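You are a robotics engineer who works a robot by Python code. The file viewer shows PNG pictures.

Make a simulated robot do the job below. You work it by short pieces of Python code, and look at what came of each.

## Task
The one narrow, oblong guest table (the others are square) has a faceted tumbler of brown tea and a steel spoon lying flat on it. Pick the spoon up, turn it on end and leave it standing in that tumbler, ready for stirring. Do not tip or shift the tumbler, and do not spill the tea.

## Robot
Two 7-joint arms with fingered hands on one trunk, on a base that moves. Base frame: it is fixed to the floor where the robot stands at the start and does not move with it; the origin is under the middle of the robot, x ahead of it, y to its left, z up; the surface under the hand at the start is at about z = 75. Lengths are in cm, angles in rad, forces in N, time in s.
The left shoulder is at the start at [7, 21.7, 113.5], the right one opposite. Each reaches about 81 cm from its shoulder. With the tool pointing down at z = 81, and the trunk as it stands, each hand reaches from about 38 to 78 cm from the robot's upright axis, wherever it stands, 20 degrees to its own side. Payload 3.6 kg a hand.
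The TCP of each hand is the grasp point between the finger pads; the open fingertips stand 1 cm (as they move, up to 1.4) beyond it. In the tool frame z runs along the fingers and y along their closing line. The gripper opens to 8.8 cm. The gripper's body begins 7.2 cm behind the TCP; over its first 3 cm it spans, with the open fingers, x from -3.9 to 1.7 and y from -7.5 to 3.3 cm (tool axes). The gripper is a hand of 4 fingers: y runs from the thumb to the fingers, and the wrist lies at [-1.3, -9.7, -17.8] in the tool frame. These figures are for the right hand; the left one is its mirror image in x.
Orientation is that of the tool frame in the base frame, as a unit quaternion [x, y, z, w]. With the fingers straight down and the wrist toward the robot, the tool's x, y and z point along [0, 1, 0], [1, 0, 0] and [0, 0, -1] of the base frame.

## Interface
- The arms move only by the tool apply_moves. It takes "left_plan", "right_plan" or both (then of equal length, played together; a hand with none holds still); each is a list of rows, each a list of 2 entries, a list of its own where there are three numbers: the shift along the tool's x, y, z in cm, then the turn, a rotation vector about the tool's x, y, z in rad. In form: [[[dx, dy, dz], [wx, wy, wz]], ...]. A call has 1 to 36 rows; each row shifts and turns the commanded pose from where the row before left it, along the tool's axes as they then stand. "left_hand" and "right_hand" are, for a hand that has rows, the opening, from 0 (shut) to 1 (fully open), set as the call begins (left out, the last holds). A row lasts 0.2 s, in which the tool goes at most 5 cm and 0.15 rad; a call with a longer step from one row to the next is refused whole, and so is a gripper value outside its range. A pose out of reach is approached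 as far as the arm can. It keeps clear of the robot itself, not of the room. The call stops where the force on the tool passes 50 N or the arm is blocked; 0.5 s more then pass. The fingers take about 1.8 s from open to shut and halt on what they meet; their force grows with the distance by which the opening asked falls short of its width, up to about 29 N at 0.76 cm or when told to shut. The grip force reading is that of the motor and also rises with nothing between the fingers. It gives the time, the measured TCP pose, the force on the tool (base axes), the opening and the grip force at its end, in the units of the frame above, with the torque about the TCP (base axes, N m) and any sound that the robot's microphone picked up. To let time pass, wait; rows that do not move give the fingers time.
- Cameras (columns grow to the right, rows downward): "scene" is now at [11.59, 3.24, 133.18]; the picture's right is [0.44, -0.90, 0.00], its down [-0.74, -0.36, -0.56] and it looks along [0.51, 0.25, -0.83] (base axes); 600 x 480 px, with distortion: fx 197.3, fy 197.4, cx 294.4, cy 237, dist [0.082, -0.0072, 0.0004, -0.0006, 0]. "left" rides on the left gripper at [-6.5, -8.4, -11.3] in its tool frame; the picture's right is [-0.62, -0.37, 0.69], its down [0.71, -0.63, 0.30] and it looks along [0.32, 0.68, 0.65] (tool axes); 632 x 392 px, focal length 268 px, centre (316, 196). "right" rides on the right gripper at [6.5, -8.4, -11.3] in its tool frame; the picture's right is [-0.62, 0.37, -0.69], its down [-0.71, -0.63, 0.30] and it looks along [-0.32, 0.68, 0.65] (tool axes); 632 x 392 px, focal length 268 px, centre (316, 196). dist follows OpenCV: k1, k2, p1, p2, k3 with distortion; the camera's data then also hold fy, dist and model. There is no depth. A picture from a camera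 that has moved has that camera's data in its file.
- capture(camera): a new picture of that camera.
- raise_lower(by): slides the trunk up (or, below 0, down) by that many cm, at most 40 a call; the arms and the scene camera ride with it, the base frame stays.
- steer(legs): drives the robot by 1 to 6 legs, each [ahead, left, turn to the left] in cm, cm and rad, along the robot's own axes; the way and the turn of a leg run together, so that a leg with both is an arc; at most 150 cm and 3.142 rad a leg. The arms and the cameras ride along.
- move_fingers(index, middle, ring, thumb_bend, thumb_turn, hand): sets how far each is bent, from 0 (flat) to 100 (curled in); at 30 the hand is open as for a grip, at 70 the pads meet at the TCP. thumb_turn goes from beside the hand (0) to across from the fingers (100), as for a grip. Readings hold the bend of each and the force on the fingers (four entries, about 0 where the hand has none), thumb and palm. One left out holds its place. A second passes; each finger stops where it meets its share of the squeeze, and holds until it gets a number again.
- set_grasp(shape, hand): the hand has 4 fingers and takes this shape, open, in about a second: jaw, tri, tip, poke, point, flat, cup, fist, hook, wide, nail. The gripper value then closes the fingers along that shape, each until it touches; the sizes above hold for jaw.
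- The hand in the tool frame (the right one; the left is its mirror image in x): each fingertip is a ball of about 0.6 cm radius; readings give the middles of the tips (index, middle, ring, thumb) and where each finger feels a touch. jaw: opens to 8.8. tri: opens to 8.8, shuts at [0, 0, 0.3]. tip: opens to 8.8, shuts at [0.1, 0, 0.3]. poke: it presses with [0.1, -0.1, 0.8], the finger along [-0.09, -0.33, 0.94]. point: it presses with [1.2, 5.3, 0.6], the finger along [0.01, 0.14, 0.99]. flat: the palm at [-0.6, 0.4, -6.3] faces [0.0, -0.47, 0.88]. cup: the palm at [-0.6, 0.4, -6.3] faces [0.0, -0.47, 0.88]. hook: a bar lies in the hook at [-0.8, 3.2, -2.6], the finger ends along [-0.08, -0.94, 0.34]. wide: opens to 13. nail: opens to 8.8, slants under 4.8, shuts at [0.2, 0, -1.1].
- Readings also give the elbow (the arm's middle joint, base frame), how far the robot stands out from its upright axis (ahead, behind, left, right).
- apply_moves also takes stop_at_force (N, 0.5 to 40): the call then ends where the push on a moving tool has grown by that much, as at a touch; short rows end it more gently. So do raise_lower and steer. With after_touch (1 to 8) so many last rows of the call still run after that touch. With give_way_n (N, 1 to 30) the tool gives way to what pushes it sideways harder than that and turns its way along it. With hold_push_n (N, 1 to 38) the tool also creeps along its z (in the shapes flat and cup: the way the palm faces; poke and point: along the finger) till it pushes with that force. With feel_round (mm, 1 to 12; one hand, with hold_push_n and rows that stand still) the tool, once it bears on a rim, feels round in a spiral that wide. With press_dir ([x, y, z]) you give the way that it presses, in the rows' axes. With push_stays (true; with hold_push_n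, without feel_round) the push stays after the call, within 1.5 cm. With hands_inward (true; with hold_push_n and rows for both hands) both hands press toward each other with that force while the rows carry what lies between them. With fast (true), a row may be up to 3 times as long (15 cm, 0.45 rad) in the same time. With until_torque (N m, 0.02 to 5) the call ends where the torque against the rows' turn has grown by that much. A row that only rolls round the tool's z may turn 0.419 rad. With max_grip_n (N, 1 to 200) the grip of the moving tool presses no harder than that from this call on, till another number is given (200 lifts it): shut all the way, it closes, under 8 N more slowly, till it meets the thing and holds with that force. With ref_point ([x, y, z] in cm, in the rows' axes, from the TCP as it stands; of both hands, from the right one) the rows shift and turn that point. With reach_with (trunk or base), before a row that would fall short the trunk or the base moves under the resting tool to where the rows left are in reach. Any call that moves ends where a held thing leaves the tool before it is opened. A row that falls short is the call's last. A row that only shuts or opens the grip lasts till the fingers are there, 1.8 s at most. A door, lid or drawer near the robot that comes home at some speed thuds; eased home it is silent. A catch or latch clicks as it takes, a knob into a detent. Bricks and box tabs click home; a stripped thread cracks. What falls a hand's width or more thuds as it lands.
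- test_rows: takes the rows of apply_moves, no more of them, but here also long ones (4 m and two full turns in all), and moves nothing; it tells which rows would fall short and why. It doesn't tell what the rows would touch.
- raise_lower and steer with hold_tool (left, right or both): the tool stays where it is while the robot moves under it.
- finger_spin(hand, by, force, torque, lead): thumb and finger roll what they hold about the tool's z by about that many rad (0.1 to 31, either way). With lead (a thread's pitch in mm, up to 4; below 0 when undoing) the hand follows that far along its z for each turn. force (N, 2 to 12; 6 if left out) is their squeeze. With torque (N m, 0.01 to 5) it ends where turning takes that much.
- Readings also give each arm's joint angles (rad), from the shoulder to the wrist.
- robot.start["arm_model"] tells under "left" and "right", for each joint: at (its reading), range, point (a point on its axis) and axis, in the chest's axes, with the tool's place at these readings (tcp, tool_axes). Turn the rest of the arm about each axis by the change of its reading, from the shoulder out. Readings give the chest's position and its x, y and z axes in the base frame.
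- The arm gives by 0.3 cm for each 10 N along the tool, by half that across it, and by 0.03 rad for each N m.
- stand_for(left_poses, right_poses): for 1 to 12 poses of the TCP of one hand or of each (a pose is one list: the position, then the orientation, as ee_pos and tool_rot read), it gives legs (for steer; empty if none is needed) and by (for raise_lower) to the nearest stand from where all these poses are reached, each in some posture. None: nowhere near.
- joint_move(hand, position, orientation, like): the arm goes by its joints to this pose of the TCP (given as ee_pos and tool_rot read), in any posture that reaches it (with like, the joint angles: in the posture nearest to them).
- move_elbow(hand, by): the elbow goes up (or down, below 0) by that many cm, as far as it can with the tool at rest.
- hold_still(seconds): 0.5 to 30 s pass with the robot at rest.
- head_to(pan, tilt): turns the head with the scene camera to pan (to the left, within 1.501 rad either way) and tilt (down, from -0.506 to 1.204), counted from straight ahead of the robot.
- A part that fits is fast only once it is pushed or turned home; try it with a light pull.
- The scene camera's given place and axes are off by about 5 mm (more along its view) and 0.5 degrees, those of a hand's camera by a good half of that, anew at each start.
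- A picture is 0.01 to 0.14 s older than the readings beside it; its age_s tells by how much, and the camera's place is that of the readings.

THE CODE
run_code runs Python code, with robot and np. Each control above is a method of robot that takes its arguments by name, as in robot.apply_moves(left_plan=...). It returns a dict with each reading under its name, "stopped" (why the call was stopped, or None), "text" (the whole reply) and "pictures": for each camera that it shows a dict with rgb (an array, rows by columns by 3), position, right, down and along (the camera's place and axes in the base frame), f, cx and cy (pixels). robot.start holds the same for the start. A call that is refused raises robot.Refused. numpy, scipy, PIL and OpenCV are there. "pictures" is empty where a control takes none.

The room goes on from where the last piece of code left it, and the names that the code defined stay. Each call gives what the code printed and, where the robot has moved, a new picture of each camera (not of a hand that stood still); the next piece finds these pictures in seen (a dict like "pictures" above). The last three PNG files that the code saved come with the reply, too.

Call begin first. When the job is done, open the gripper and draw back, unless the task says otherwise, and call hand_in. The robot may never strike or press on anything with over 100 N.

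Request:
begin()

```text
The code runs in /workdir/runs/start0.
time_s: 0.0
left_ee_pos: [35.47, 45.88, 103.86]
left_tool_rot: [0.707, 0.707, 0.0, 0.0]
left_force: [-0.2, -0.3, 0.6]
left_torque: [-0.01, -0.01, -0.03]
left_gripper_width: 8.76
left_grip_force: 0.0
left_shape: jaw
left_bend: [30.0, 30.0, 30.0, 30.0, 97.0]
left_finger forces: [0.0, 0.1, 0.0, 0.0, 0.0, 0.1]
left_fingertips: [[-0.46, 4.86, 0.12], [0.9, 5.06, 0.27], [2.29, 5.05, -0.01], [0.02, -5.07, 0.08]]
left_joint angles: [-0.298, 0.88, 1.042, 2.199, 1.246, -1.777, 0.009]
left_elbow: [3.59, 44.71, 97.98]
right_ee_pos: [46.81, 7.81, 114.66]
right_tool_rot: [0.707, 0.707, -0.001, -0.001]
right_force: [-0.6, 0.8, -0.9]
right_torque: [0.01, 0.0, 0.04]
right_gripper_width: 8.75
right_grip_force: 0.0
right_shape: jaw
right_bend: [30.0, 30.0, 30.0, 30.0, 97.0]
right_finger forces: [0.0, 0.0, 0.1, 0.1, 0.0, 0.0]
right_fingertips: [[0.53, 4.91, 0.18], [-0.82, 5.06, 0.33], [-2.29, 4.98, 0.04], [0.04, -4.98, 0.09]]
right_joint angles: [2.039, 0.213, -1.48, 1.637, -1.74, 1.635, -1.731]
right_elbow: [31.56, -24.88, 126.27]
trunk travel left (down, up): [-62.5, 31.5]
robot x, y, heading: [0.17, 0.24, -0.004]
stands out: [53.1, 31.8, 53.1, 37.1]
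chest position: [-0.12, -0.08, 113.45]
chest axes: [[1.0, 0.0, 0.0], [0.0, 1.0, 0.0], [0.0, 0.0, 1.0]]
head pan, tilt: [0.457, 0.972]
at 0 s; pictures: scene, right, left
```

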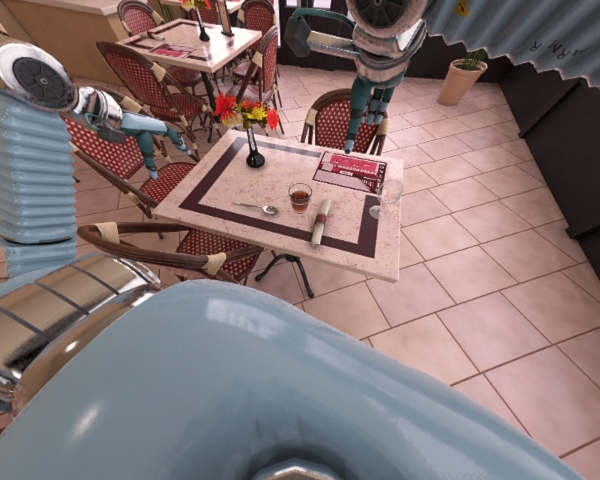

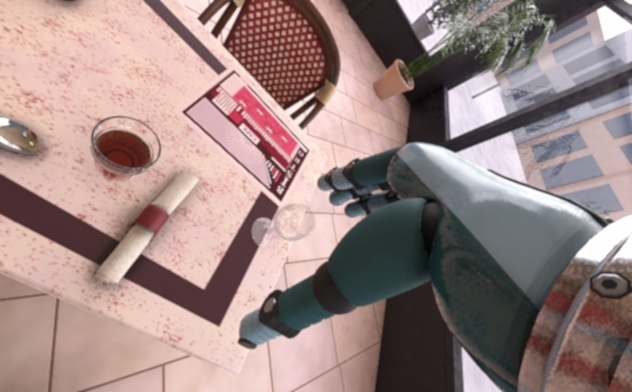

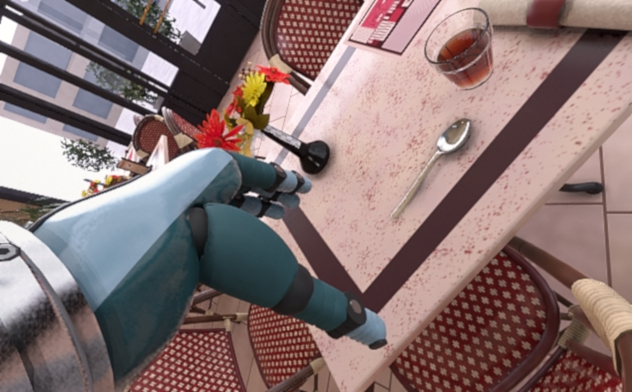

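```python
import numpy as np, cv2
from PIL import Image
s=robot.start
print(s.keys())
for k,p in s['pictures'].items():
    print(k,{a:(b if a!='rgb' else b.shape) for a,b in p.items()})
print(s['arm_model'])
def save(p,name,box=None,sc=3):
    im=p['rgb']
    if box: im=im[box[1]:box[3],box[0]:box[2]]
    im=cv2.resize(im,None,fx=sc,fy=sc,interpolation=cv2.INTER_CUBIC)
    Image.fromarray(im).save(name)
save(s['pictures']['scene'],'a.png',(140,80,420,300),4)
save(s['pictures']['left'],'b.png',(330,0,560,240),4)
save(s['pictures']['right'],'c.png',(0,60,330,300),4)
```

```text
dict_keys(['stopped', 'text', 'time_s', 'left_ee_pos', 'left_tool_rot', 'left_force', 'left_torque', 'left_gripper_width', 'left_grip_force', 'left_shape', 'left_bend', 'left_finger forces', 'left_fingertips', 'left_joint angles', 'left_elbow', 'right_ee_pos', 'right_tool_rot', 'right_force', 'right_torque', 'right_gripper_width', 'right_grip_force', 'right_shape', 'right_bend', 'right_finger forces', 'right_fingertips', 'right_joint angles', 'right_elbow', 'trunk travel left (down, up)', 'robot x, y, heading', 'stands out', 'chest position', 'chest axes', 'head pan, tilt', 'pictures', 'arm_model'])
scene {'position': array([ 11.59,   3.24, 133.18]), 'right': array([ 0.4418, -0.8971,  0.    ]), 'down': array([-0.7411, -0.365 , -0.5636]), 'along': array([ 0.5056,  0.249 , -0.8261]), 'f': 197.3, 'cx': 294.4, 'cy': 237.0, 'fy': 197.4, 'dist': array([ 0.082 , -0.0072,  0.0004, -0.0006,  0.    ]), 'model': 'radial', 'age_s': 0.102, 'rgb': (480, 600, 3)}
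right {'position': array([ 38.23,  14.45, 125.82]), 'right': array([ 0.3705, -0.6198,  0.6919]), 'down': array([-0.6314, -0.7143, -0.3018]), 'along': array([ 0.6812, -0.325 , -0.656 ]), 'f': 268.1, 'cx': 316.0, 'cy': 196.0, 'age_s': 0.087, 'rgb': (392, 632, 3)}
left {'position': array([ 27.14,  39.41, 115.38]), 'right': array([-0.3687, -0.6212, -0.6916]), 'down': array([-0.6292,  0.7144, -0.3062]), 'along': array([ 0.6842,  0.3223, -0.6543]), 'f': 268.1, 'cx': 316.0, 'cy': 196.0, 'age_s': 0.099, 'rgb': (392, 632, 3)}
{'left': {'at': [-0.29828, 0.8793, 1.04161, 2.19946, 1.24564, -1.77675, 0.00785], 'range': [[-1.15192, 2.96706], [-0.40143, 2.56563], [-2.56563, 2.56563], [0.03491, 2.51327], [-2.86234, 2.86234], [-2.00713, 2.00713], [-3.00197, 3.00197]], 'point': [[7.0, 14.91, 0.0], [7.0, 21.72, 0.0], [5.44, 28.12, -5.07], [3.78, 44.67, -15.48], [11.3, 47.36, -8.3], [25.76, 47.19, 8.21], [29.07, 47.18, 3.82]], 'axis': [[0.0, -1.0, 0.0], [0.9558, 0.0, -0.2939], [0.1874, -0.7703, 0.6096], [0.7108, -0.3219, -0.6254], [-0.6585, 0.0077, -0.7525], [-0.007, -1.0, -0.0041], [-0.6019, 0.0009, 0.7986]], 'slides': [False, False, False, False, False, False, False], 'tcp': [35.45, 45.91, -9.57], 'tool_axes': [[0.0007, 1.0, -0.0007], [1.0, -0.0007, 0.0001], [0.0001, -0.0007, -1.0]]}, 'right': {'at': [2.03872, 0.21345, -1.47969, 1.63694, -1.74009, 1.63468, -1.73084], 'range': [[-1.15192, 2.96706], [-0.40143, 2.56563], [-2.56563, 2.56563], [0.03491, 2.51327], [-2.86234, 2.86234], [-2.00713, 2.00713], [-3.00197, 3.00197]], 'point': [[7.0, -14.92, 0.0], [7.0, -21.72, 0.0], [14.25, -23.48, 3.67], [31.61, -24.75, 12.73], [35.09, -15.0, 15.57], [37.05, 6.62, 18.79], [40.36, 6.62, 14.39]], 'axis': [[0.0, -1.0, 0.0], [0.451, 0.0, -0.8925], [0.8723, -0.2118, 0.4408], [-0.4663, -0.089, 0.8801], [0.0892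, 0.9851, 0.1468], [-0.789, 0.1599, -0.5933], [0.601, 0.0, -0.7992]], 'slides': [False, False, False, False, False, False, False], 'tcp': [46.72, 7.88, 1.0], 'tool_axes': [[0.0004, 1.0, 0.0002], [1.0, -0.0004, -0.001], [-0.001, 0.0002, -1.0]]}}
at 0 s; pictures: a.png, b.png, c.png
```

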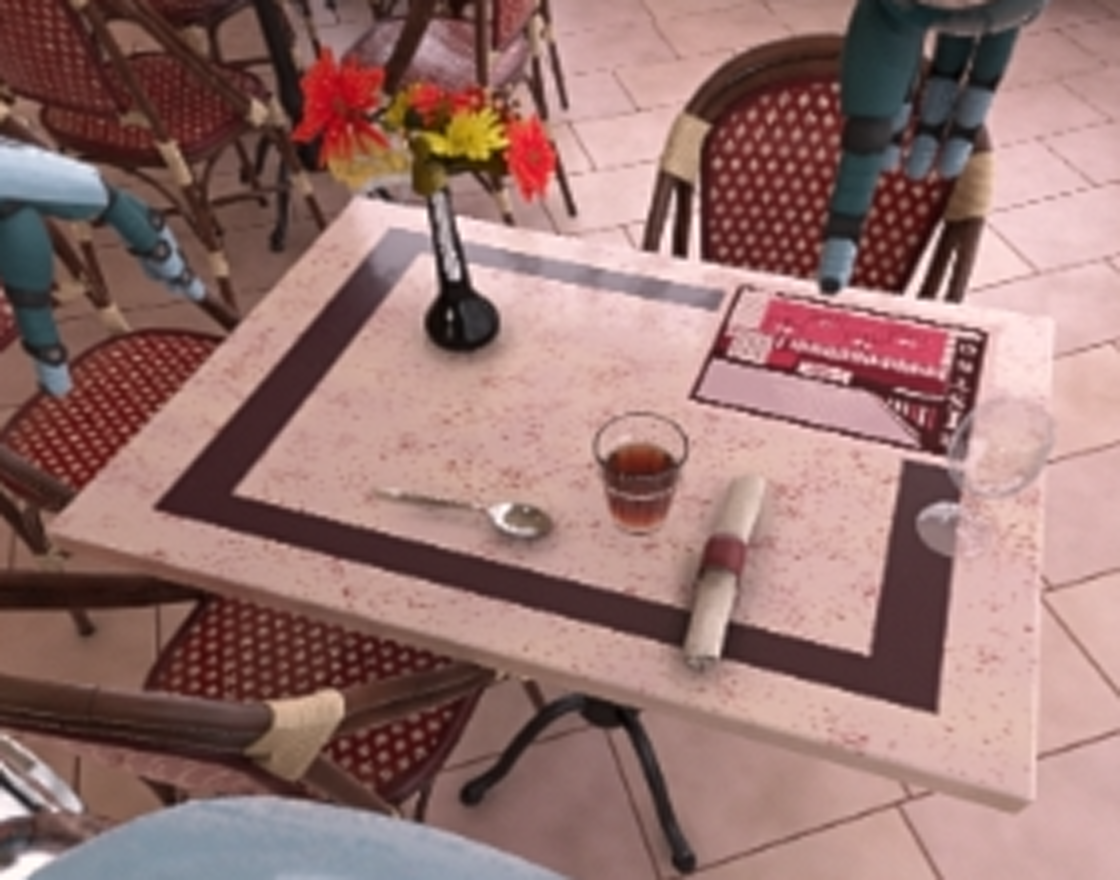

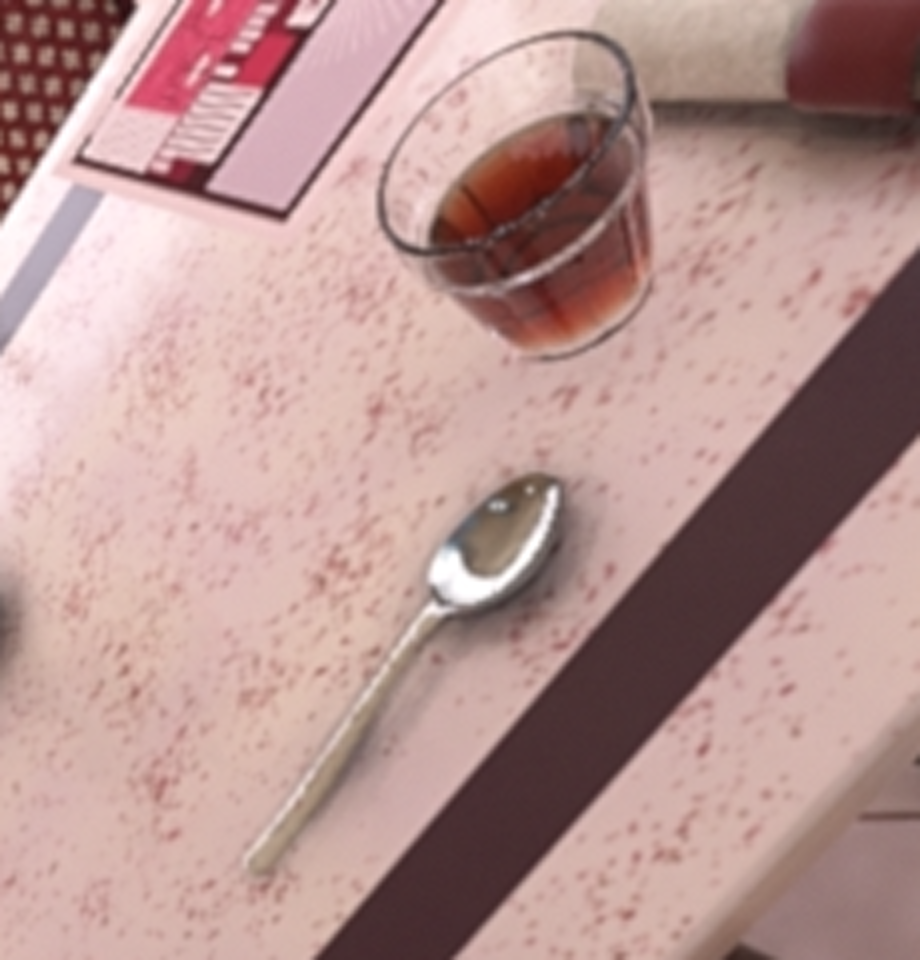

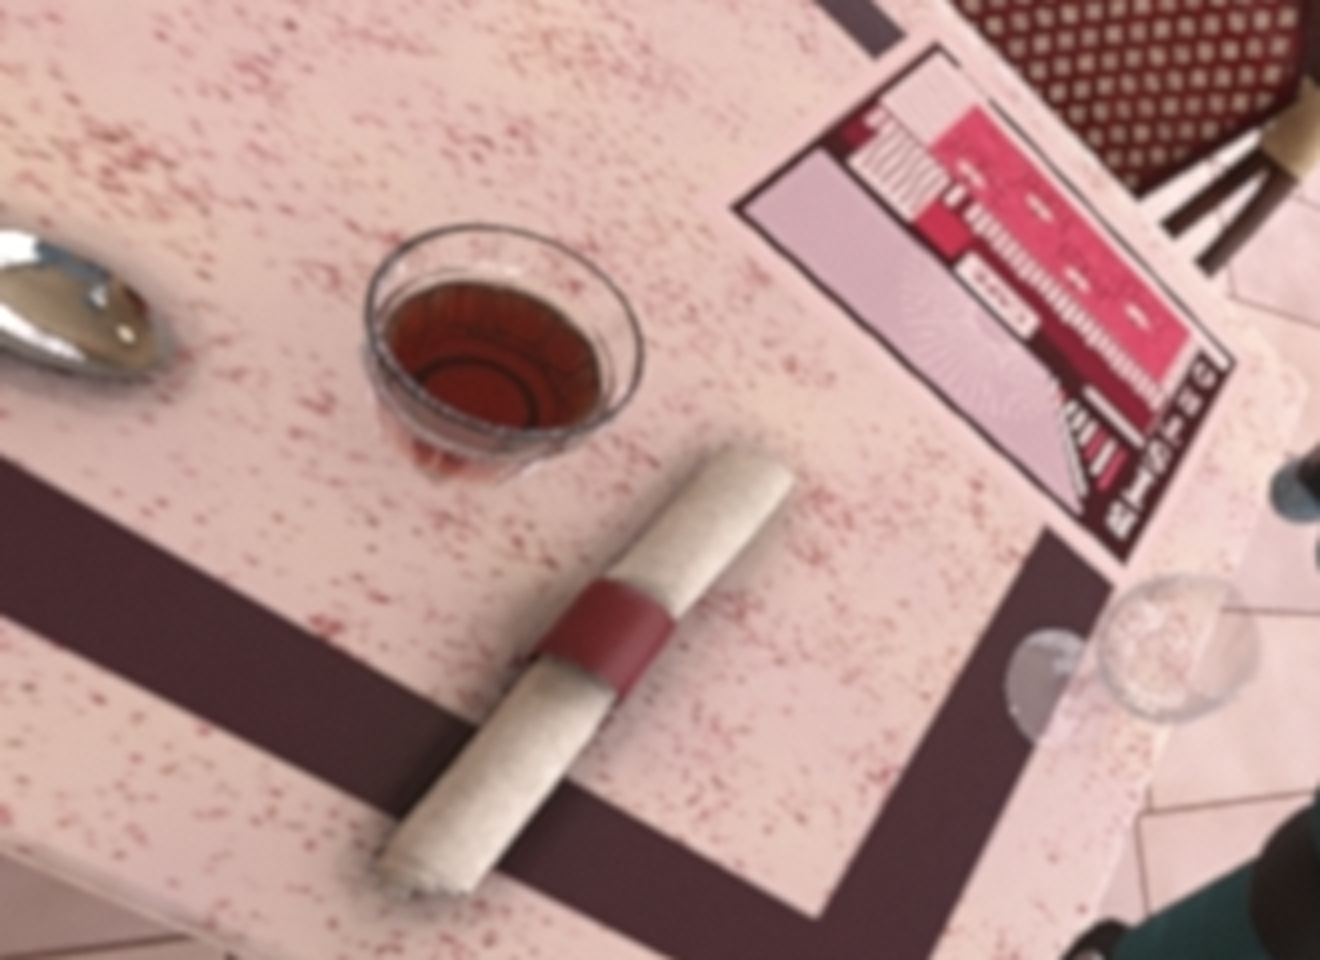

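```python
from scipy.spatial.transform import Rotation as Rot
np.set_printoptions(precision=2,suppress=True,linewidth=150)
def ray(p,u,v):
    if 'dist' in p and p['dist'] is not None:
        K=np.array([[p['f'],0,p['cx']],[0,p.get('fy',p['f']),p['cy']],[0,0,1]])
        x,y=cv2.undistortPoints(np.array([[[u,v]]],float),K,np.array(p['dist']))[0,0]
    else:
        x,y=(u-p['cx'])/p['f'],(v-p['cy'])/p['f']
    d=x*np.array(p['right'])+y*np.array(p['down'])+np.array(p['along'])
    return np.array(p['position']),d/np.linalg.norm(d)
def onz(p,u,v,z):
    o,d=ray(p,u,v); return o+d*(z-o[2])/d[2]
def proj(p,X):
    X=np.atleast_2d(X)-np.array(p['position'])
    c=np.stack([X@p['right'],X@p['down'],X@p['along']],1)
    if 'dist' in p and p['dist'] is not None:
        K=np.array([[p['f'],0,p['cx']],[0,p.get('fy',p['f']),p['cy']],[0,0,1]])
        return cv2.projectPoints(c,np.zeros(3),np.zeros(3),K,np.array(p['dist']))[0][:,0]
    return np.stack([p['cx']+p['f']*c[:,0]/c[:,2],p['cy']+p['f']*c[:,1]/c[:,2]],1)
def tri(obs):
    A=np.zeros((3,3));b=np.zeros(3);R=[]
    for p,u,v in obs:
        o,d=ray(p,u,v);M=np.eye(3)-np.outer(d,d);A+=M;b+=M@o;R.append((o,M))
    X=np.linalg.solve(A,b)
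    return X,np.array([np.linalg.norm(M@(X-o)) for o,M in R])
S0,L0,R0=[s['pictures'][k] for k in('scene','left','right')]
def cs(x,y): return (S0,140+(x+.5)/4-.5,80+(y+.5)/4-.5)
def cl(x,y): return (L0,330+(x+.5)/4-.5,(y+.5)/4-.5)
def cr(x,y): return (R0,(x+.5)/4-.5,60+(y+.5)/4-.5)
print('menu near-left',tri([cs(692,399),cl(286,219),cr(730,208)]))
print('menu far-left',tri([cs(741,285),cl(75,160),cr(939,42)]))
print('stripe inner NR',tri([cs(870,656),cr(817,917)]))
print('stripe inner NL',tri([cs(232,495),(L0,362,294)]))
print('spoon tip',tri([cs(553,526),cl(553,478),cr(160,362)]))
print('spoon end',tri([cs(376,490),cl(254,872)]))
print('spoon neck',tri([cs(487,511),cl(440,607)]))
print('rim c',tri([cs(641,444),cl(507,143),cr(505,332)]))
print('tea c',tri([cs(641,466),cl(520,185),cr(492,357)]))
for nm,pt in dict(NL=(50,528),NR=(1033,800),FR=(1053,320),FL=(358,198),vase=(462,330),wine=(945,528),nap1=(700,660),nap2=(752,485)).items():
    print(nm,onz(*cs(*pt),75))
print('flowers',tri([cs(340,100),(L0,217,133)]),tri([cs(530,155),(L0,273,75)]))
```

```text
menu near-left (array([75.34, 25.88, 77.42]), array([0.28, 0.16, 0.25]))
menu far-left (array([95.04, 28.02, 78.1 ]), array([0.58, 0.38, 0.48]))
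stripe inner NR (array([52.26,  0.18, 77.84]), array([0.05, 0.05]))
stripe inner NL (array([43.88, 60.14, 76.95]), array([0.23, 0.23]))
spoon tip (array([52.87, 30.3 , 78.12]), array([0.14, 0.19, 0.12]))
spoon end (array([49.87, 48.08, 77.54]), array([0., 0.]))
spoon neck (array([51.18, 36.18, 79.31]), array([0.14, 0.14]))
rim c (array([58.21, 24.05, 85.94]), array([0.33, 0.27, 0.17]))
tea c (array([58.4 , 24.07, 83.58]), array([0.09, 0.04, 0.13]))
NL [33.98 73.72 75.  ]
NR [ 47.04 -14.46  75.  ]
FR [108.76  -5.33  75.  ]
FL [95.14 83.87 75.  ]
vase [77.41 56.33 75.  ]
wine [71.69 -2.17 75.  ]
nap1 [47.43 13.05 75.  ]
nap2 [69.07 16.52 75.  ]
flowers (array([ 66.41,  55.07, 102.41]), array([0.3, 0.3])) (array([76.92, 44.35, 96.24]), array([0.48, 0.48]))
at 0 s; pictures: none, as the robot has not moved
```

```python
def ortho(p,z,xr,yr,res=10,grid=5):
    xs=np.arange(xr[1],xr[0],-1/res); ys=np.arange(yr[1],yr[0],-1/res)
    X,Y=np.meshgrid(xs,ys,indexing='ij')
    P=np.stack([X.ravel(),Y.ravel(),np.full(X.size,z)],1)
    uv=proj(p,P).astype(np.float32).reshape(X.shape+(2,))
    im=cv2.remap(p['rgb'],uv[...,0],uv[...,1],cv2.INTER_CUBIC)
    if grid:
        for x in np.arange(np.ceil(xr[0]/grid)*grid,xr[1],grid):
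            r=int(round((xr[1]-x)*res)); cv2.line(im,(0,r),(12,r),(0,255,0),1); cv2.putText(im,'%g'%x,(14,r+4),0,0.4,(0,120,0),1)
            for y in np.arange(np.ceil(yr[0]/grid)*grid,yr[1],grid):
                c=int(round((yr[1]-y)*res)); cv2.circle(im,(c,r),1,(0,200,255),-1)
        for y in np.arange(np.ceil(yr[0]/grid)*grid,yr[1],grid):
            c=int(round((yr[1]-y)*res)); cv2.line(im,(c,0),(c,12),(0,255,0),1); cv2.putText(im,'%g'%y,(c-8,24),0,0.4,(0,120,0),1)
    return im
Image.fromarray(ortho(S0,77.3,(0,115),(-30,95),8,10)).save('a.png')
Image.fromarray(ortho(L0,77.3,(38,72),(10,60),22,2)).save('b.png')
```

```text
at 0 s; pictures: a.png, b.png
```

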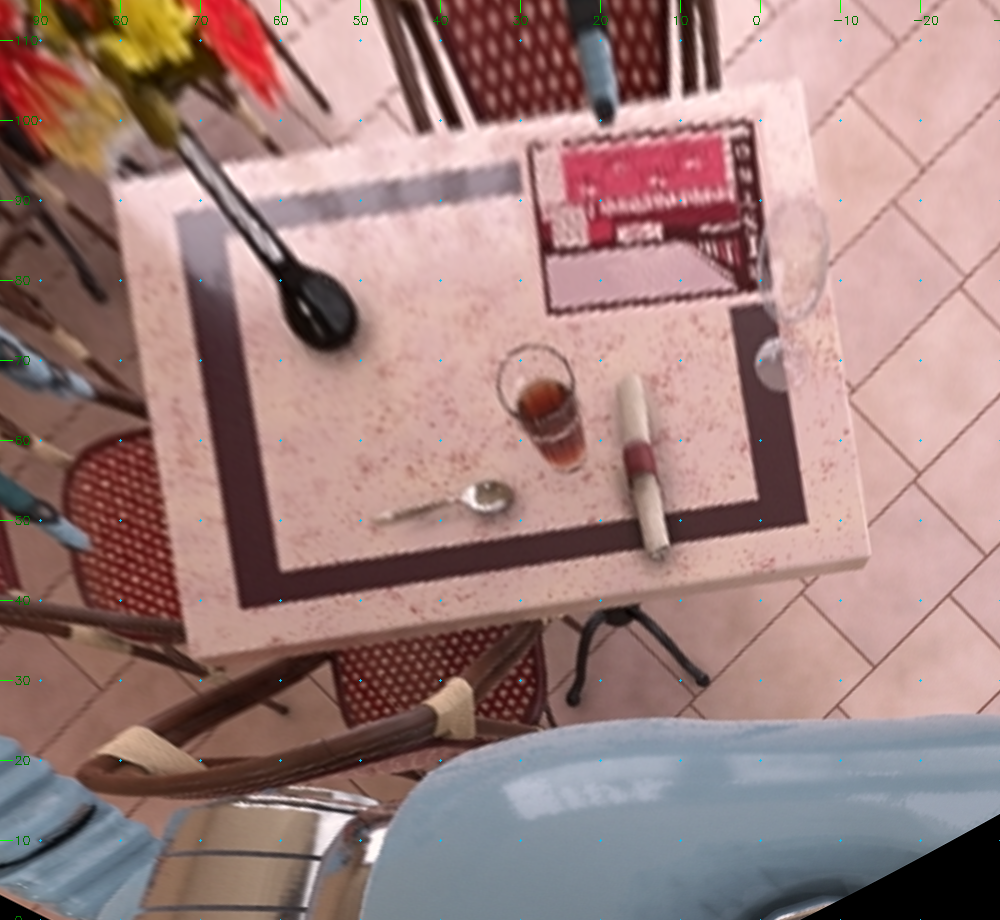

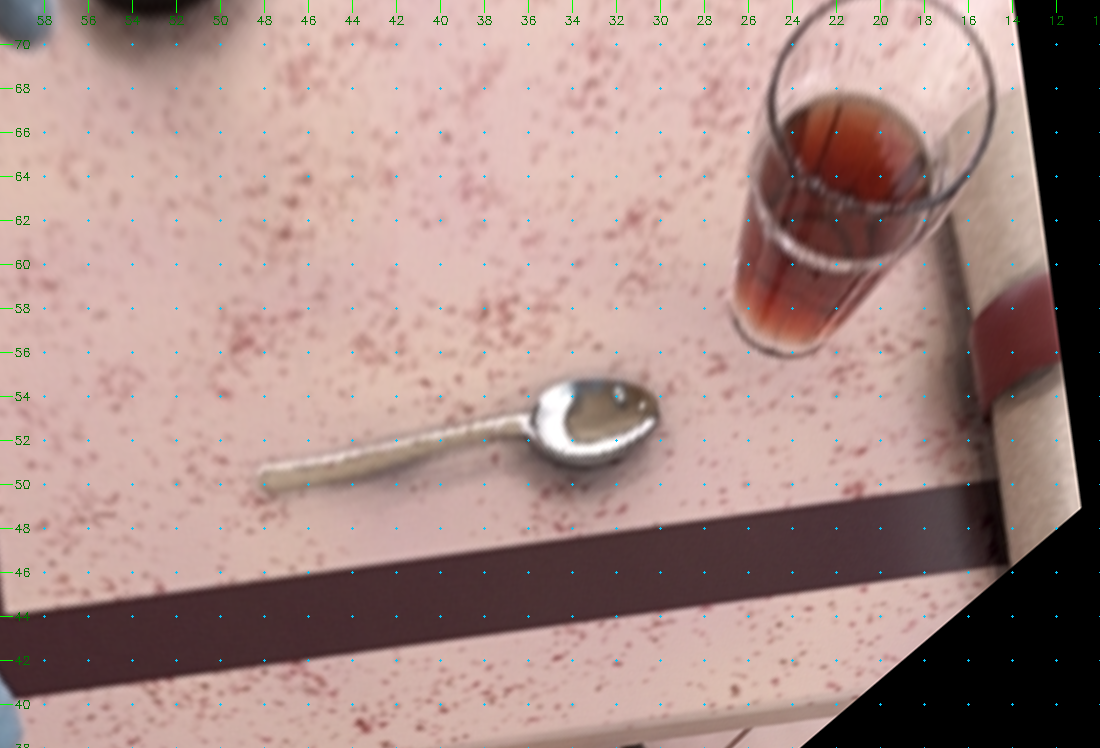

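```python
print('chair wrap',tri([(S0,214,263),(L0,605,305)]))
for z in (80,85,90): print(z,onz(S0,160,258,z),onz(S0,100,243,z),onz(S0,80,230,z))
AM=s['arm_model']
def fk(hand,q,chest):
    m=AM[hand]; T=np.eye(4); pts=[]
    for i in range(7):
        a=np.array(m['axis'][i]);a/=np.linalg.norm(a);p=np.array(m['point'][i])
        pts.append((T@np.r_[p,1])[:3]+chest)
        R=Rot.from_rotvec(a*(q[i]-m['at'][i])).as_matrix()
        M=np.eye(4);M[:3,:3]=R;M[:3,3]=p-R@p;T=T@M
    tcp=(T@np.r_[m['tcp'],1])[:3]+chest
    R=T[:3,:3]@np.array(m['tool_axes']).T
    return tcp,R,np.array(pts)
print(fk('left',s['left_joint angles'],np.array(s['chest position'])))
last=s
def pose(h='left',r=None):
    r=r or last
    return np.array(r[h+'_ee_pos']),Rot.from_quat(r[h+'_tool_rot'])
def rows_to(p0,R0,p1,R1,step=2.5,rstep=0.1,n=None):
    rv=(R0.inv()*R1).as_rotvec()
    if n is None: n=int(max(1,np.ceil(np.linalg.norm(p1-p0)/step),np.ceil(np.linalg.norm(rv)/rstep)))
    rows=[];R=R0
    for i in range(n):
        rows.append([R.inv().apply((p1-p0)/n).tolist(),(rv/n).tolist()])
        R=R*Rot.from_rotvec(rv/n)
    return rows
Rdown=Rot.from_matrix(np.array([[0,1,0],[1,0,0],[0,0,-1]]).T)
def Rz(a): return Rot.from_euler('z',a,degrees=True)
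def Rtool(yaw,tilt):  # tilt: turn about tool y so that tool -x goes down
    return Rz(yaw)*Rot.from_euler('x',tilt,degrees=True)*Rdown
p0,R0_=pose()
g=np.array([50.6,43,78]);Rg=Rtool(9,0)
r1=rows_to(p0,R0_,g,Rg,100,3)
print(robot.test_rows(left_plan=r1)['text'])
for yaw in (0,-30,-60,-90):
  for tilt in (65,90):
    Rf=Rtool(yaw,tilt)
    rr=r1+rows_to(g,Rg,g+[0,0,22],Rg,100,3)+rows_to(g+[0,0,22],Rg,np.array([58.3,24,103]),Rf,100,0.4)+rows_to(np.array([58.3,24,103]),Rf,np.array([58.3,24,90]),Rf,100,3)
    print(yaw,tilt,Rf.as_matrix().T.round(2).tolist(),robot.test_rows(left_plan=rr)['text'])
```

```text
chair wrap (array([27.06, 38.28, 76.63]), array([0.92, 0.92]))
80 [19.96 51.45 80.  ] [16.42 70.66 80.  ] [17.18 80.02 80.  ]
85 [19.18 46.92 85.  ] [15.97 64.32 85.  ] [16.65 72.8  85.  ]
90 [18.39 42.39 90.  ] [15.52 57.99 90.  ] [16.13 65.58 90.  ]
(array([ 35.33,  45.84, 103.91]), array([[-0.,  1.,  0.],
       [ 1.,  0., -0.],
       [-0.,  0., -1.]]), array([[  6.88,  14.83, 113.45],
       [  6.88,  21.64, 113.45],
       [  5.32,  28.04, 108.38],
       [  3.67,  44.6 ,  97.99],
       [ 11.18,  47.29, 105.17],
       [ 25.64,  47.12, 121.69],
       [ 28.95,  47.11, 117.3 ]]))
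every row is in reach
left fingertips at the last pose, as now bent (base frame): [[55.5, 43.3, 77.9], [55.4, 44.7, 77.8], [55.2, 46.1, 78.1], [45.6, 42.2, 78.0]]
0 65 [[0.0, 0.42, 0.91], [1.0, 0.0, 0.0], [0.0, 0.91, -0.42]] left hand would fall short: row 5 (row 5: the arm would meet the other arm; short by 1.8 cm and 0.105 rad; another posture of the arm reaches the last pose; with reach_with the robot looks for a place from which the rows are in reach)
left fingertips at the last pose, as now bent (base frame): [[63.2, 24.0, 89.6], [63.3, 24.6, 90.8], [63.3, 25.0, 92.2], [53.3, 24.1, 90.1]]
0 90 [[0.0, 0.0, 1.0], [1.0, 0.0, 0.0], [0.0, 1.0, -0.0]] every row is in reach
left fingertips at the last pose, as now bent (base frame): [[63.2, 24.2, 89.6], [63.3, 24.3, 91.0], [63.3, 24.0, 92.4], [53.3, 24.1, 90.1]]
-30 65 [[0.21, 0.37, 0.91], [0.87, -0.5, 0.0], [0.45, 0.78, -0.42]] every row is in reach
left fingertips at the last pose, as now bent (base frame): [[62.5, 21.5, 89.5], [62.9, 22.1, 90.8], [63.1, 22.3, 92.2], [54.0, 26.6, 90.0]]
-30 90 [[-0.0, 0.0, 1.0], [0.87, -0.5, 0.0], [0.5, 0.87, -0.0]] every row is in reach
left fingertips at the last pose, as now bent (base frame): [[62.6, 21.7, 89.6], [62.8, 21.8, 91.0], [62.6, 21.5, 92.4], [54.0, 26.6, 90.1]]
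-60 65 [[0.37, 0.21, 0.91], [0.5, -0.87, -0.0], [0.78, 0.45, -0.42]] every row is in reach
left fingertips at the last pose, as now bent (base frame): [[60.7, 19.7, 89.6], [61.3, 20.0, 90.8], [61.6, 20.2, 92.2], [55.8, 28.4, 90.0]]
-60 90 [[0.0, 0.0, 1.0], [0.5, -0.87, 0.0], [0.87, 0.5, 0.0]] every row is in reach
left fingertips at the last pose, as now bent (base frame): [[60.9, 19.9, 89.6], [61.0, 19.8, 91.0], [60.8, 19.7, 92.4], [55.9, 28.4, 90.1]]
-90 65 [[0.42, 0.0, 0.91], [0.0, -1.0, -0.0], [0.91, 0.0, -0.42]] every row is in reach
left fingertips at the last pose, as now bent (base frame): [[58.2, 19.1, 89.6], [58.9, 19.0, 90.8], [59.2, 19.0, 92.2], [58.3, 29.0, 90.0]]
-90 90 [[0.0, 0.0, 1.0], [0.0, -1.0, 0.0], [1.0, 0.0, 0.0]] every row is in reach
left fingertips at the last pose, as now bent (base frame): [[58.5, 19.1, 89.6], [58.6, 19.0, 91.0], [58.3, 19.0, 92.4], [58.4, 29.0, 90.1]]
at 0 s; pictures: scene
```

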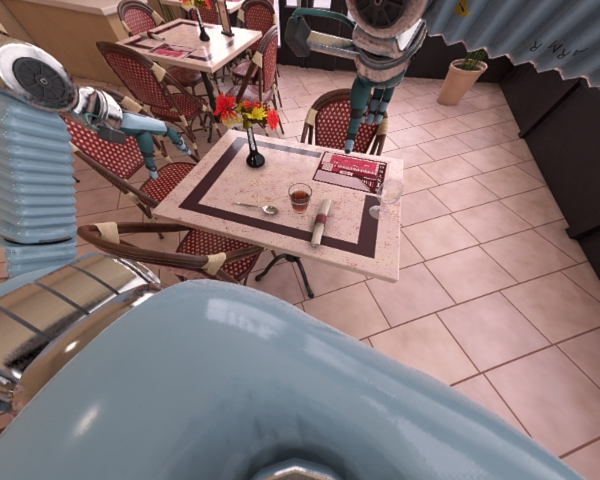

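```python
def show(r,h='left'):
    print('stopped',r['stopped'],'t',r['time_s'])
    for k in ('ee_pos','tool_rot','force','torque','gripper_width','grip_force','finger forces','fingertips','bend','elbow','joint angles'):
        print(' ',k,r.get(h+'_'+k))
    for l in r['text'].split('\n'):
        if 'sound' in l or 'touch' in l or 'heard' in l: print(l)
def go(p1,R1,h='left',step=2.0,rstep=0.08,n=None,pad=0,**kw):
    global last
    p0,R0=pose(h)
    rows=rows_to(p0,R0,np.array(p1,float),R1,step,rstep,n)+[[[0,0,0],[0,0,0]]]*pad
    last=robot.apply_moves(**{h+'_plan':rows},**kw)
    return last
r=go([44,44,98],Rtool(9,0)); show(r); L1=robot.capture('left')['pictures']['left']
r=go([49,43,91],Rtool(9,0)); show(r); L2=robot.capture('left')['pictures']['left']
save(L1,'a.png',None,2); save(L2,'b.png',None,2)
```

```text
stopped None t 1.6
  ee_pos [43.95, 44.09, 98.13]
  tool_rot [0.648, 0.762, -0.002, -0.002]
  force [0.1, -0.1, 0.0]
  torque [0.0, -0.02, 0.02]
  gripper_width 8.76
  grip_force 0.1
  finger forces [0.0, 0.1, 0.0, 0.0, 0.0, 0.0]
  fingertips [[-0.46, 4.86, 0.12], [0.9, 5.06, 0.27], [2.29, 5.05, -0.01], [0.02, -5.07, 0.08]]
  bend [30.0, 30.0, 30.0, 30.0, 97.0]
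  elbow [5.88, 46.19, 100.2]
  joint angles [-0.251, 1.016, 0.646, 2.103, 1.021, -1.503, 0.293]
Traceback (most recent call last):
  File "code5", line 14, in <module>
    r=go([44,44,98],Rtool(9,0)); show(r); L1=robot.capture('left')['pictures']['left']
                                             ~~~~~~~~~~~~~^^^^^^^^
TypeError: Robot.__getattr__.<locals>.call() takes 0 positional arguments but 1 was given
at 2 s; pictures: scene, left
```

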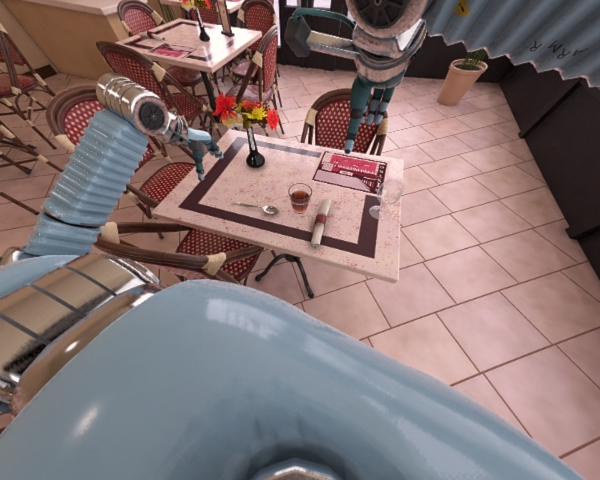

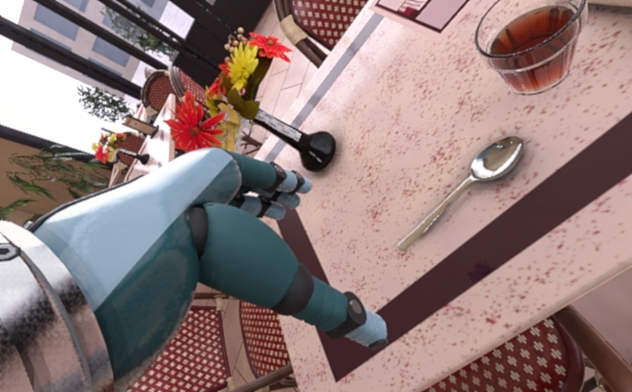

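```python
def cap(c): return robot.capture(camera=c)['pictures'][c]
L1=seen['left']
r=go([49,43,91],Rtool(9,0)); show(r); L2=cap('left')
r=go([50.5,43,85],Rtool(9,0)); show(r); L3=cap('left')
save(L2,'a.png',None,2); save(L3,'b.png',None,2)
```

```text
stopped None t 3.1
  ee_pos [48.87, 42.93, 91.12]
  tool_rot [0.652, 0.758, 0.0, 0.002]
  force [-0.4, -0.4, 0.3]
  torque [-0.02, 0.0, -0.03]
  gripper_width 8.76
  grip_force 0.0
  finger forces [0.0, 0.1, 0.1, 0.1, 0.1, 0.1]
  fingertips [[-0.46, 4.86, 0.12], [0.9, 5.06, 0.27], [2.29, 5.05, -0.01], [0.02, -5.07, 0.08]]
  bend [30.0, 30.0, 30.0, 30.0, 97.0]
  elbow [7.92, 46.45, 101.2]
  joint angles [-0.15, 1.08, 0.302, 1.951, 0.93, -1.243, 0.363]
stopped None t 4.4
  ee_pos [50.76, 42.89, 84.92]
  tool_rot [0.649, 0.761, 0.001, 0.002]
  force [-0.8, 0.0, -0.4]
  torque [0.01, 0.03, -0.01]
  gripper_width 8.76
  grip_force 0.0
  finger forces [0.0, 0.1, 0.1, 0.0, 0.0, 0.0]
  fingertips [[-0.46, 4.86, 0.12], [0.9, 5.06, 0.27], [2.29, 5.05, -0.01], [0.02, -5.07, 0.08]]
  bend [30.0, 30.0, 30.0, 30.0, 97.0]
  elbow [8.72, 45.67, 99.17]
  joint angles [-0.073, 1.025, 0.106, 1.829, 0.829, -1.108, 0.361]
at 4 s; pictures: scene, left, a.png, b.png
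```

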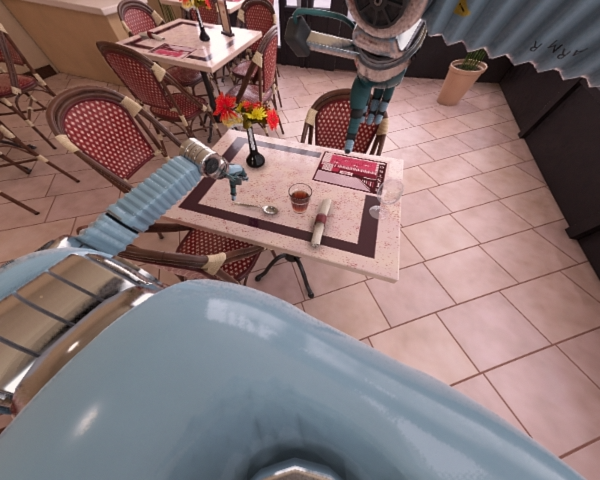

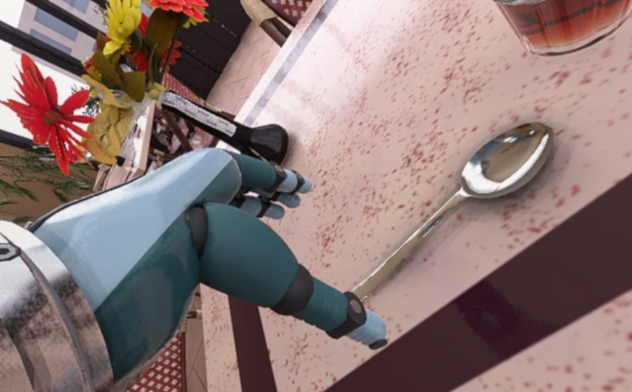

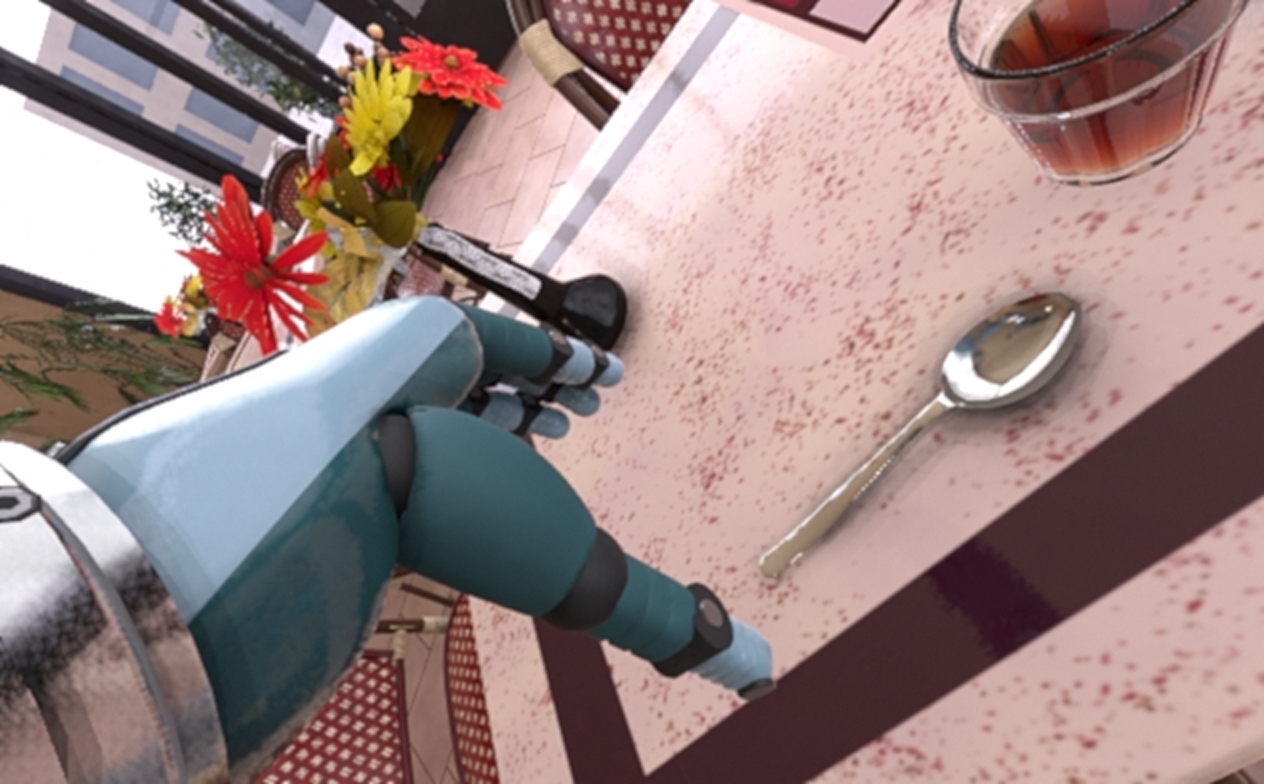

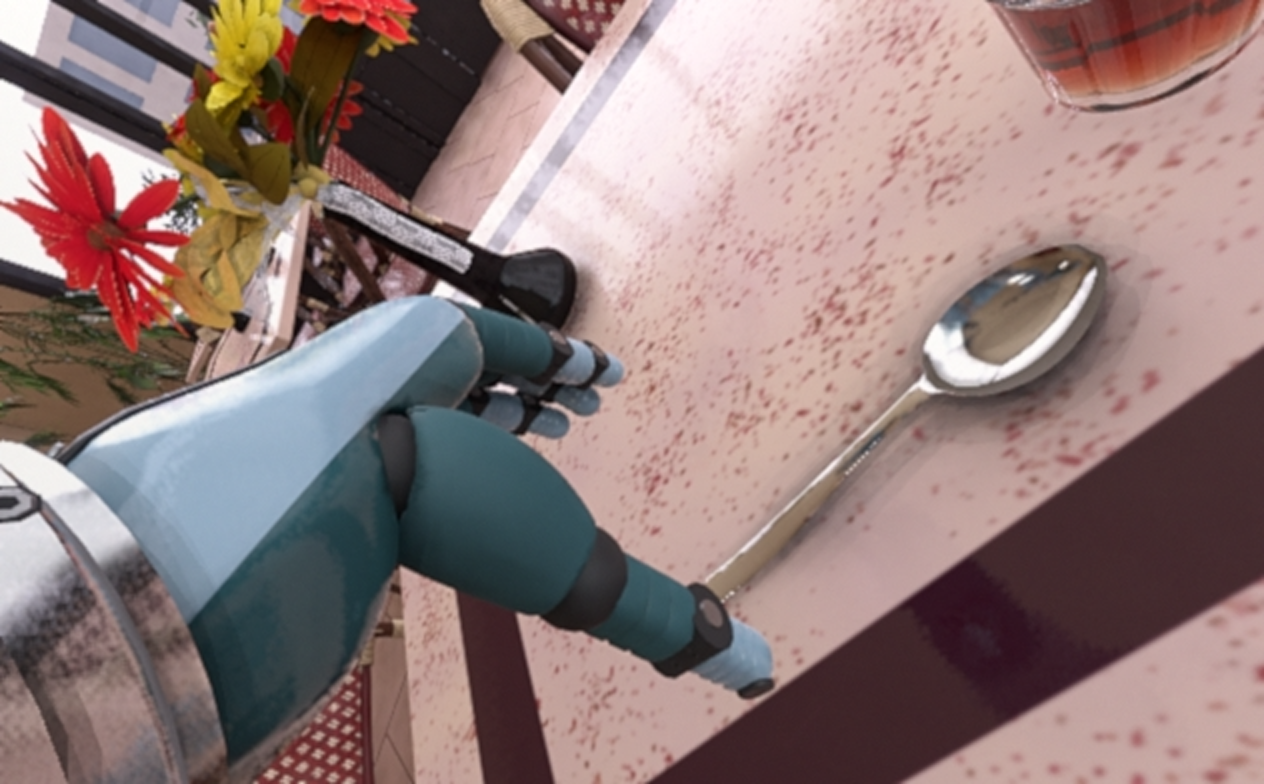

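```python
def hp(im):
    g=cv2.cvtColor(im,cv2.COLOR_RGB2GRAY).astype(np.float32); return g-cv2.GaussianBlur(g,(0,0),8)
for a,b,nm in((L0,L2,'02'),(L1,L2,'12'),(L1,L3,'13'),(L2,L3,'23'),(L0,L3,'03')):
    out=[]
    for z in np.arange(76,78.6,0.2):
        A=hp(ortho(a,z,(55,65),(32,46),15,0));B=hp(ortho(b,z,(55,65),(32,46),15,0))
        m=cv2.matchTemplate(A,B[20:-20,20:-20],cv2.TM_CCOEFF_NORMED)
        i,j=np.unravel_index(m.argmax(),m.shape)
        out.append((round(z,1),round(float(m.max()),2),int(i-20),int(j-20)))
    print(nm,out)
ims=[ortho(p,77.3,(46,58),(27,51),40,1) for p in (L1,L2,L3)]
Image.fromarray(np.vstack(ims)).save('a.png')
```

```text
02 [(np.float64(76.0), 0.9, -3, 1), (np.float64(76.2), 0.89, -3, 1), (np.float64(76.4), 0.88, -2, 0), (np.float64(76.6), 0.88, -2, 0), (np.float64(76.8), 0.85, -1, -1), (np.float64(77.0), 0.85, -1, -1), (np.float64(77.2), 0.83, -1, -2), (np.float64(77.4), 0.82, 0, -2), (np.float64(77.6), 0.8, 0, -2), (np.float64(77.8), 0.77, 0, -3), (np.float64(78.0), 0.75, 1, -3), (np.float64(78.2), 0.73, 1, -4), (np.float64(78.4), 0.7, 1, -4)]
12 [(np.float64(76.0), 0.97, -2, 0), (np.float64(76.2), 0.96, -2, 0), (np.float64(76.4), 0.95, -2, 0), (np.float64(76.6), 0.95, -2, -1), (np.float64(76.8), 0.95, -2, -1), (np.float64(77.0), 0.95, -2, -1), (np.float64(77.2), 0.94, -2, -1), (np.float64(77.4), 0.93, -2, -1), (np.float64(77.6), 0.91, -2, -1), (np.float64(77.8), 0.9, -2, -2), (np.float64(78.0), 0.89, -2, -2), (np.float64(78.2), 0.88, -2, -2), (np.float64(78.4), 0.86, -2, -2)]
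13 [(np.float64(76.0), 0.92, -2, -1), (np.float64(76.2), 0.93, -3, -1), (np.float64(76.4), 0.9, -3, -1), (np.float64(76.6), 0.84, -3, -2), (np.float64(76.8), 0.83, -4, -2), (np.float64(77.0), 0.79, -4, -2), (np.float64(77.2), 0.74, -5, -2), (np.float64(77.4), 0.69, -5, -2), (np.float64(77.6), 0.63, -5, -3), (np.float64(77.8), 0.58, -6, -3), (np.float64(78.0), 0.53, -6, -3), (np.float64(78.2), 0.48, -7, -3), (np.float64(78.4), 0.43, -7, -3)]
23 [(np.float64(76.0), 0.96, -1, -1), (np.float64(76.2), 0.96, -1, -1), (np.float64(76.4), 0.93, -1, -1), (np.float64(76.6), 0.93, -2, -1), (np.float64(76.8), 0.91, -2, -1), (np.float64(77.0), 0.88, -3, -1), (np.float64(77.2), 0.87, -3, -1), (np.float64(77.4), 0.82, -3, -1), (np.float64(77.6), 0.8, -4, -1), (np.float64(77.8), 0.76, -4, -1), (np.float64(78.0), 0.71, -5, -2), (np.float64(78.2), 0.68, -5, -2), (np.float64(78.4), 0.63, -6, -2)]
03 [(np.float64(76.0), 0.85, -4, 0), (np.float64(76.2), 0.84, -4, 0), (np.float64(76.4), 0.8, -4, -1), (np.float64(76.6), 0.78, -4, -1), (np.float64(76.8), 0.73, -4, -2), (np.float64(77.0), 0.7, -4, -2), (np.float64(77.2), 0.65, -4, -3), (np.float64(77.4), 0.61, -4, -3), (np.float64(77.6), 0.55, -4, -4), (np.float64(77.8), 0.5, -4, -4), (np.float64(78.0), 0.45, -4, -4), (np.float64(78.2), 0.41, -4, -5), (np.float64(78.4), 0.37, -4, -5)]
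at 4 s; pictures: a.png
```

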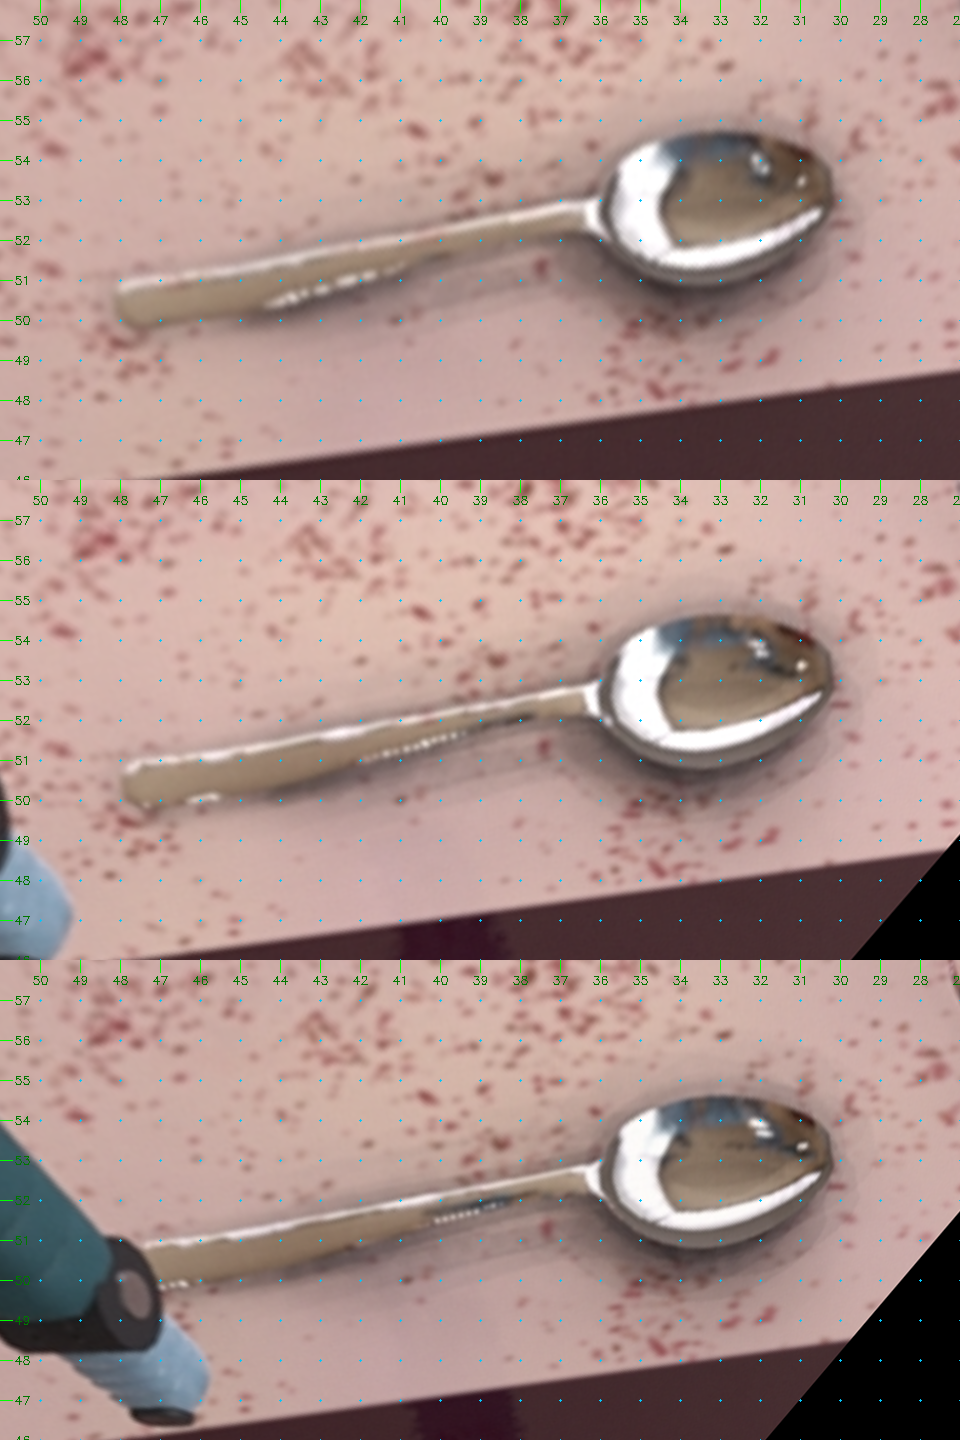

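```python
views=[L0,L1,L2,L3]
r=go([50.5,43,94],Rtool(9,0))
for p,yaw in (([50,36,98],-35),([53,33,98],-60),([50,36,98],0),([50,36,96],35)):
    p0,R0_=pose()
    t=robot.test_rows(left_plan=rows_to(p0,R0_,np.array(p,float),Rtool(yaw,0),3,0.14))['text'].split('\n')[0]
    print(t)
    if 'every row' not in t: continue
    r=go(p,Rtool(yaw,0),step=2,rstep=0.1); print(r['stopped'],r['left_ee_pos'],r['left_elbow']); robot.hold_still(seconds=0.5); views.append(cap('left'))
Image.fromarray(np.vstack([np.hstack([v['rgb'] for v in views[-4:-2]]),np.hstack([v['rgb'] for v in views[-2:]])])).save('a.png')
```

```text
every row is in reach
None [49.91, 36.16, 98.14] [13.26, 46.96, 103.26]
every row is in reach
None [52.95, 32.81, 97.78] [19.82, 43.85, 102.31]
every row is in reach
None [50.02, 36.0, 98.0] [11.58, 47.83, 104.83]
every row is in reach
None [49.96, 36.15, 95.95] [14.44, 46.38, 102.71]
at 16 s; pictures: scene, left, a.png
```

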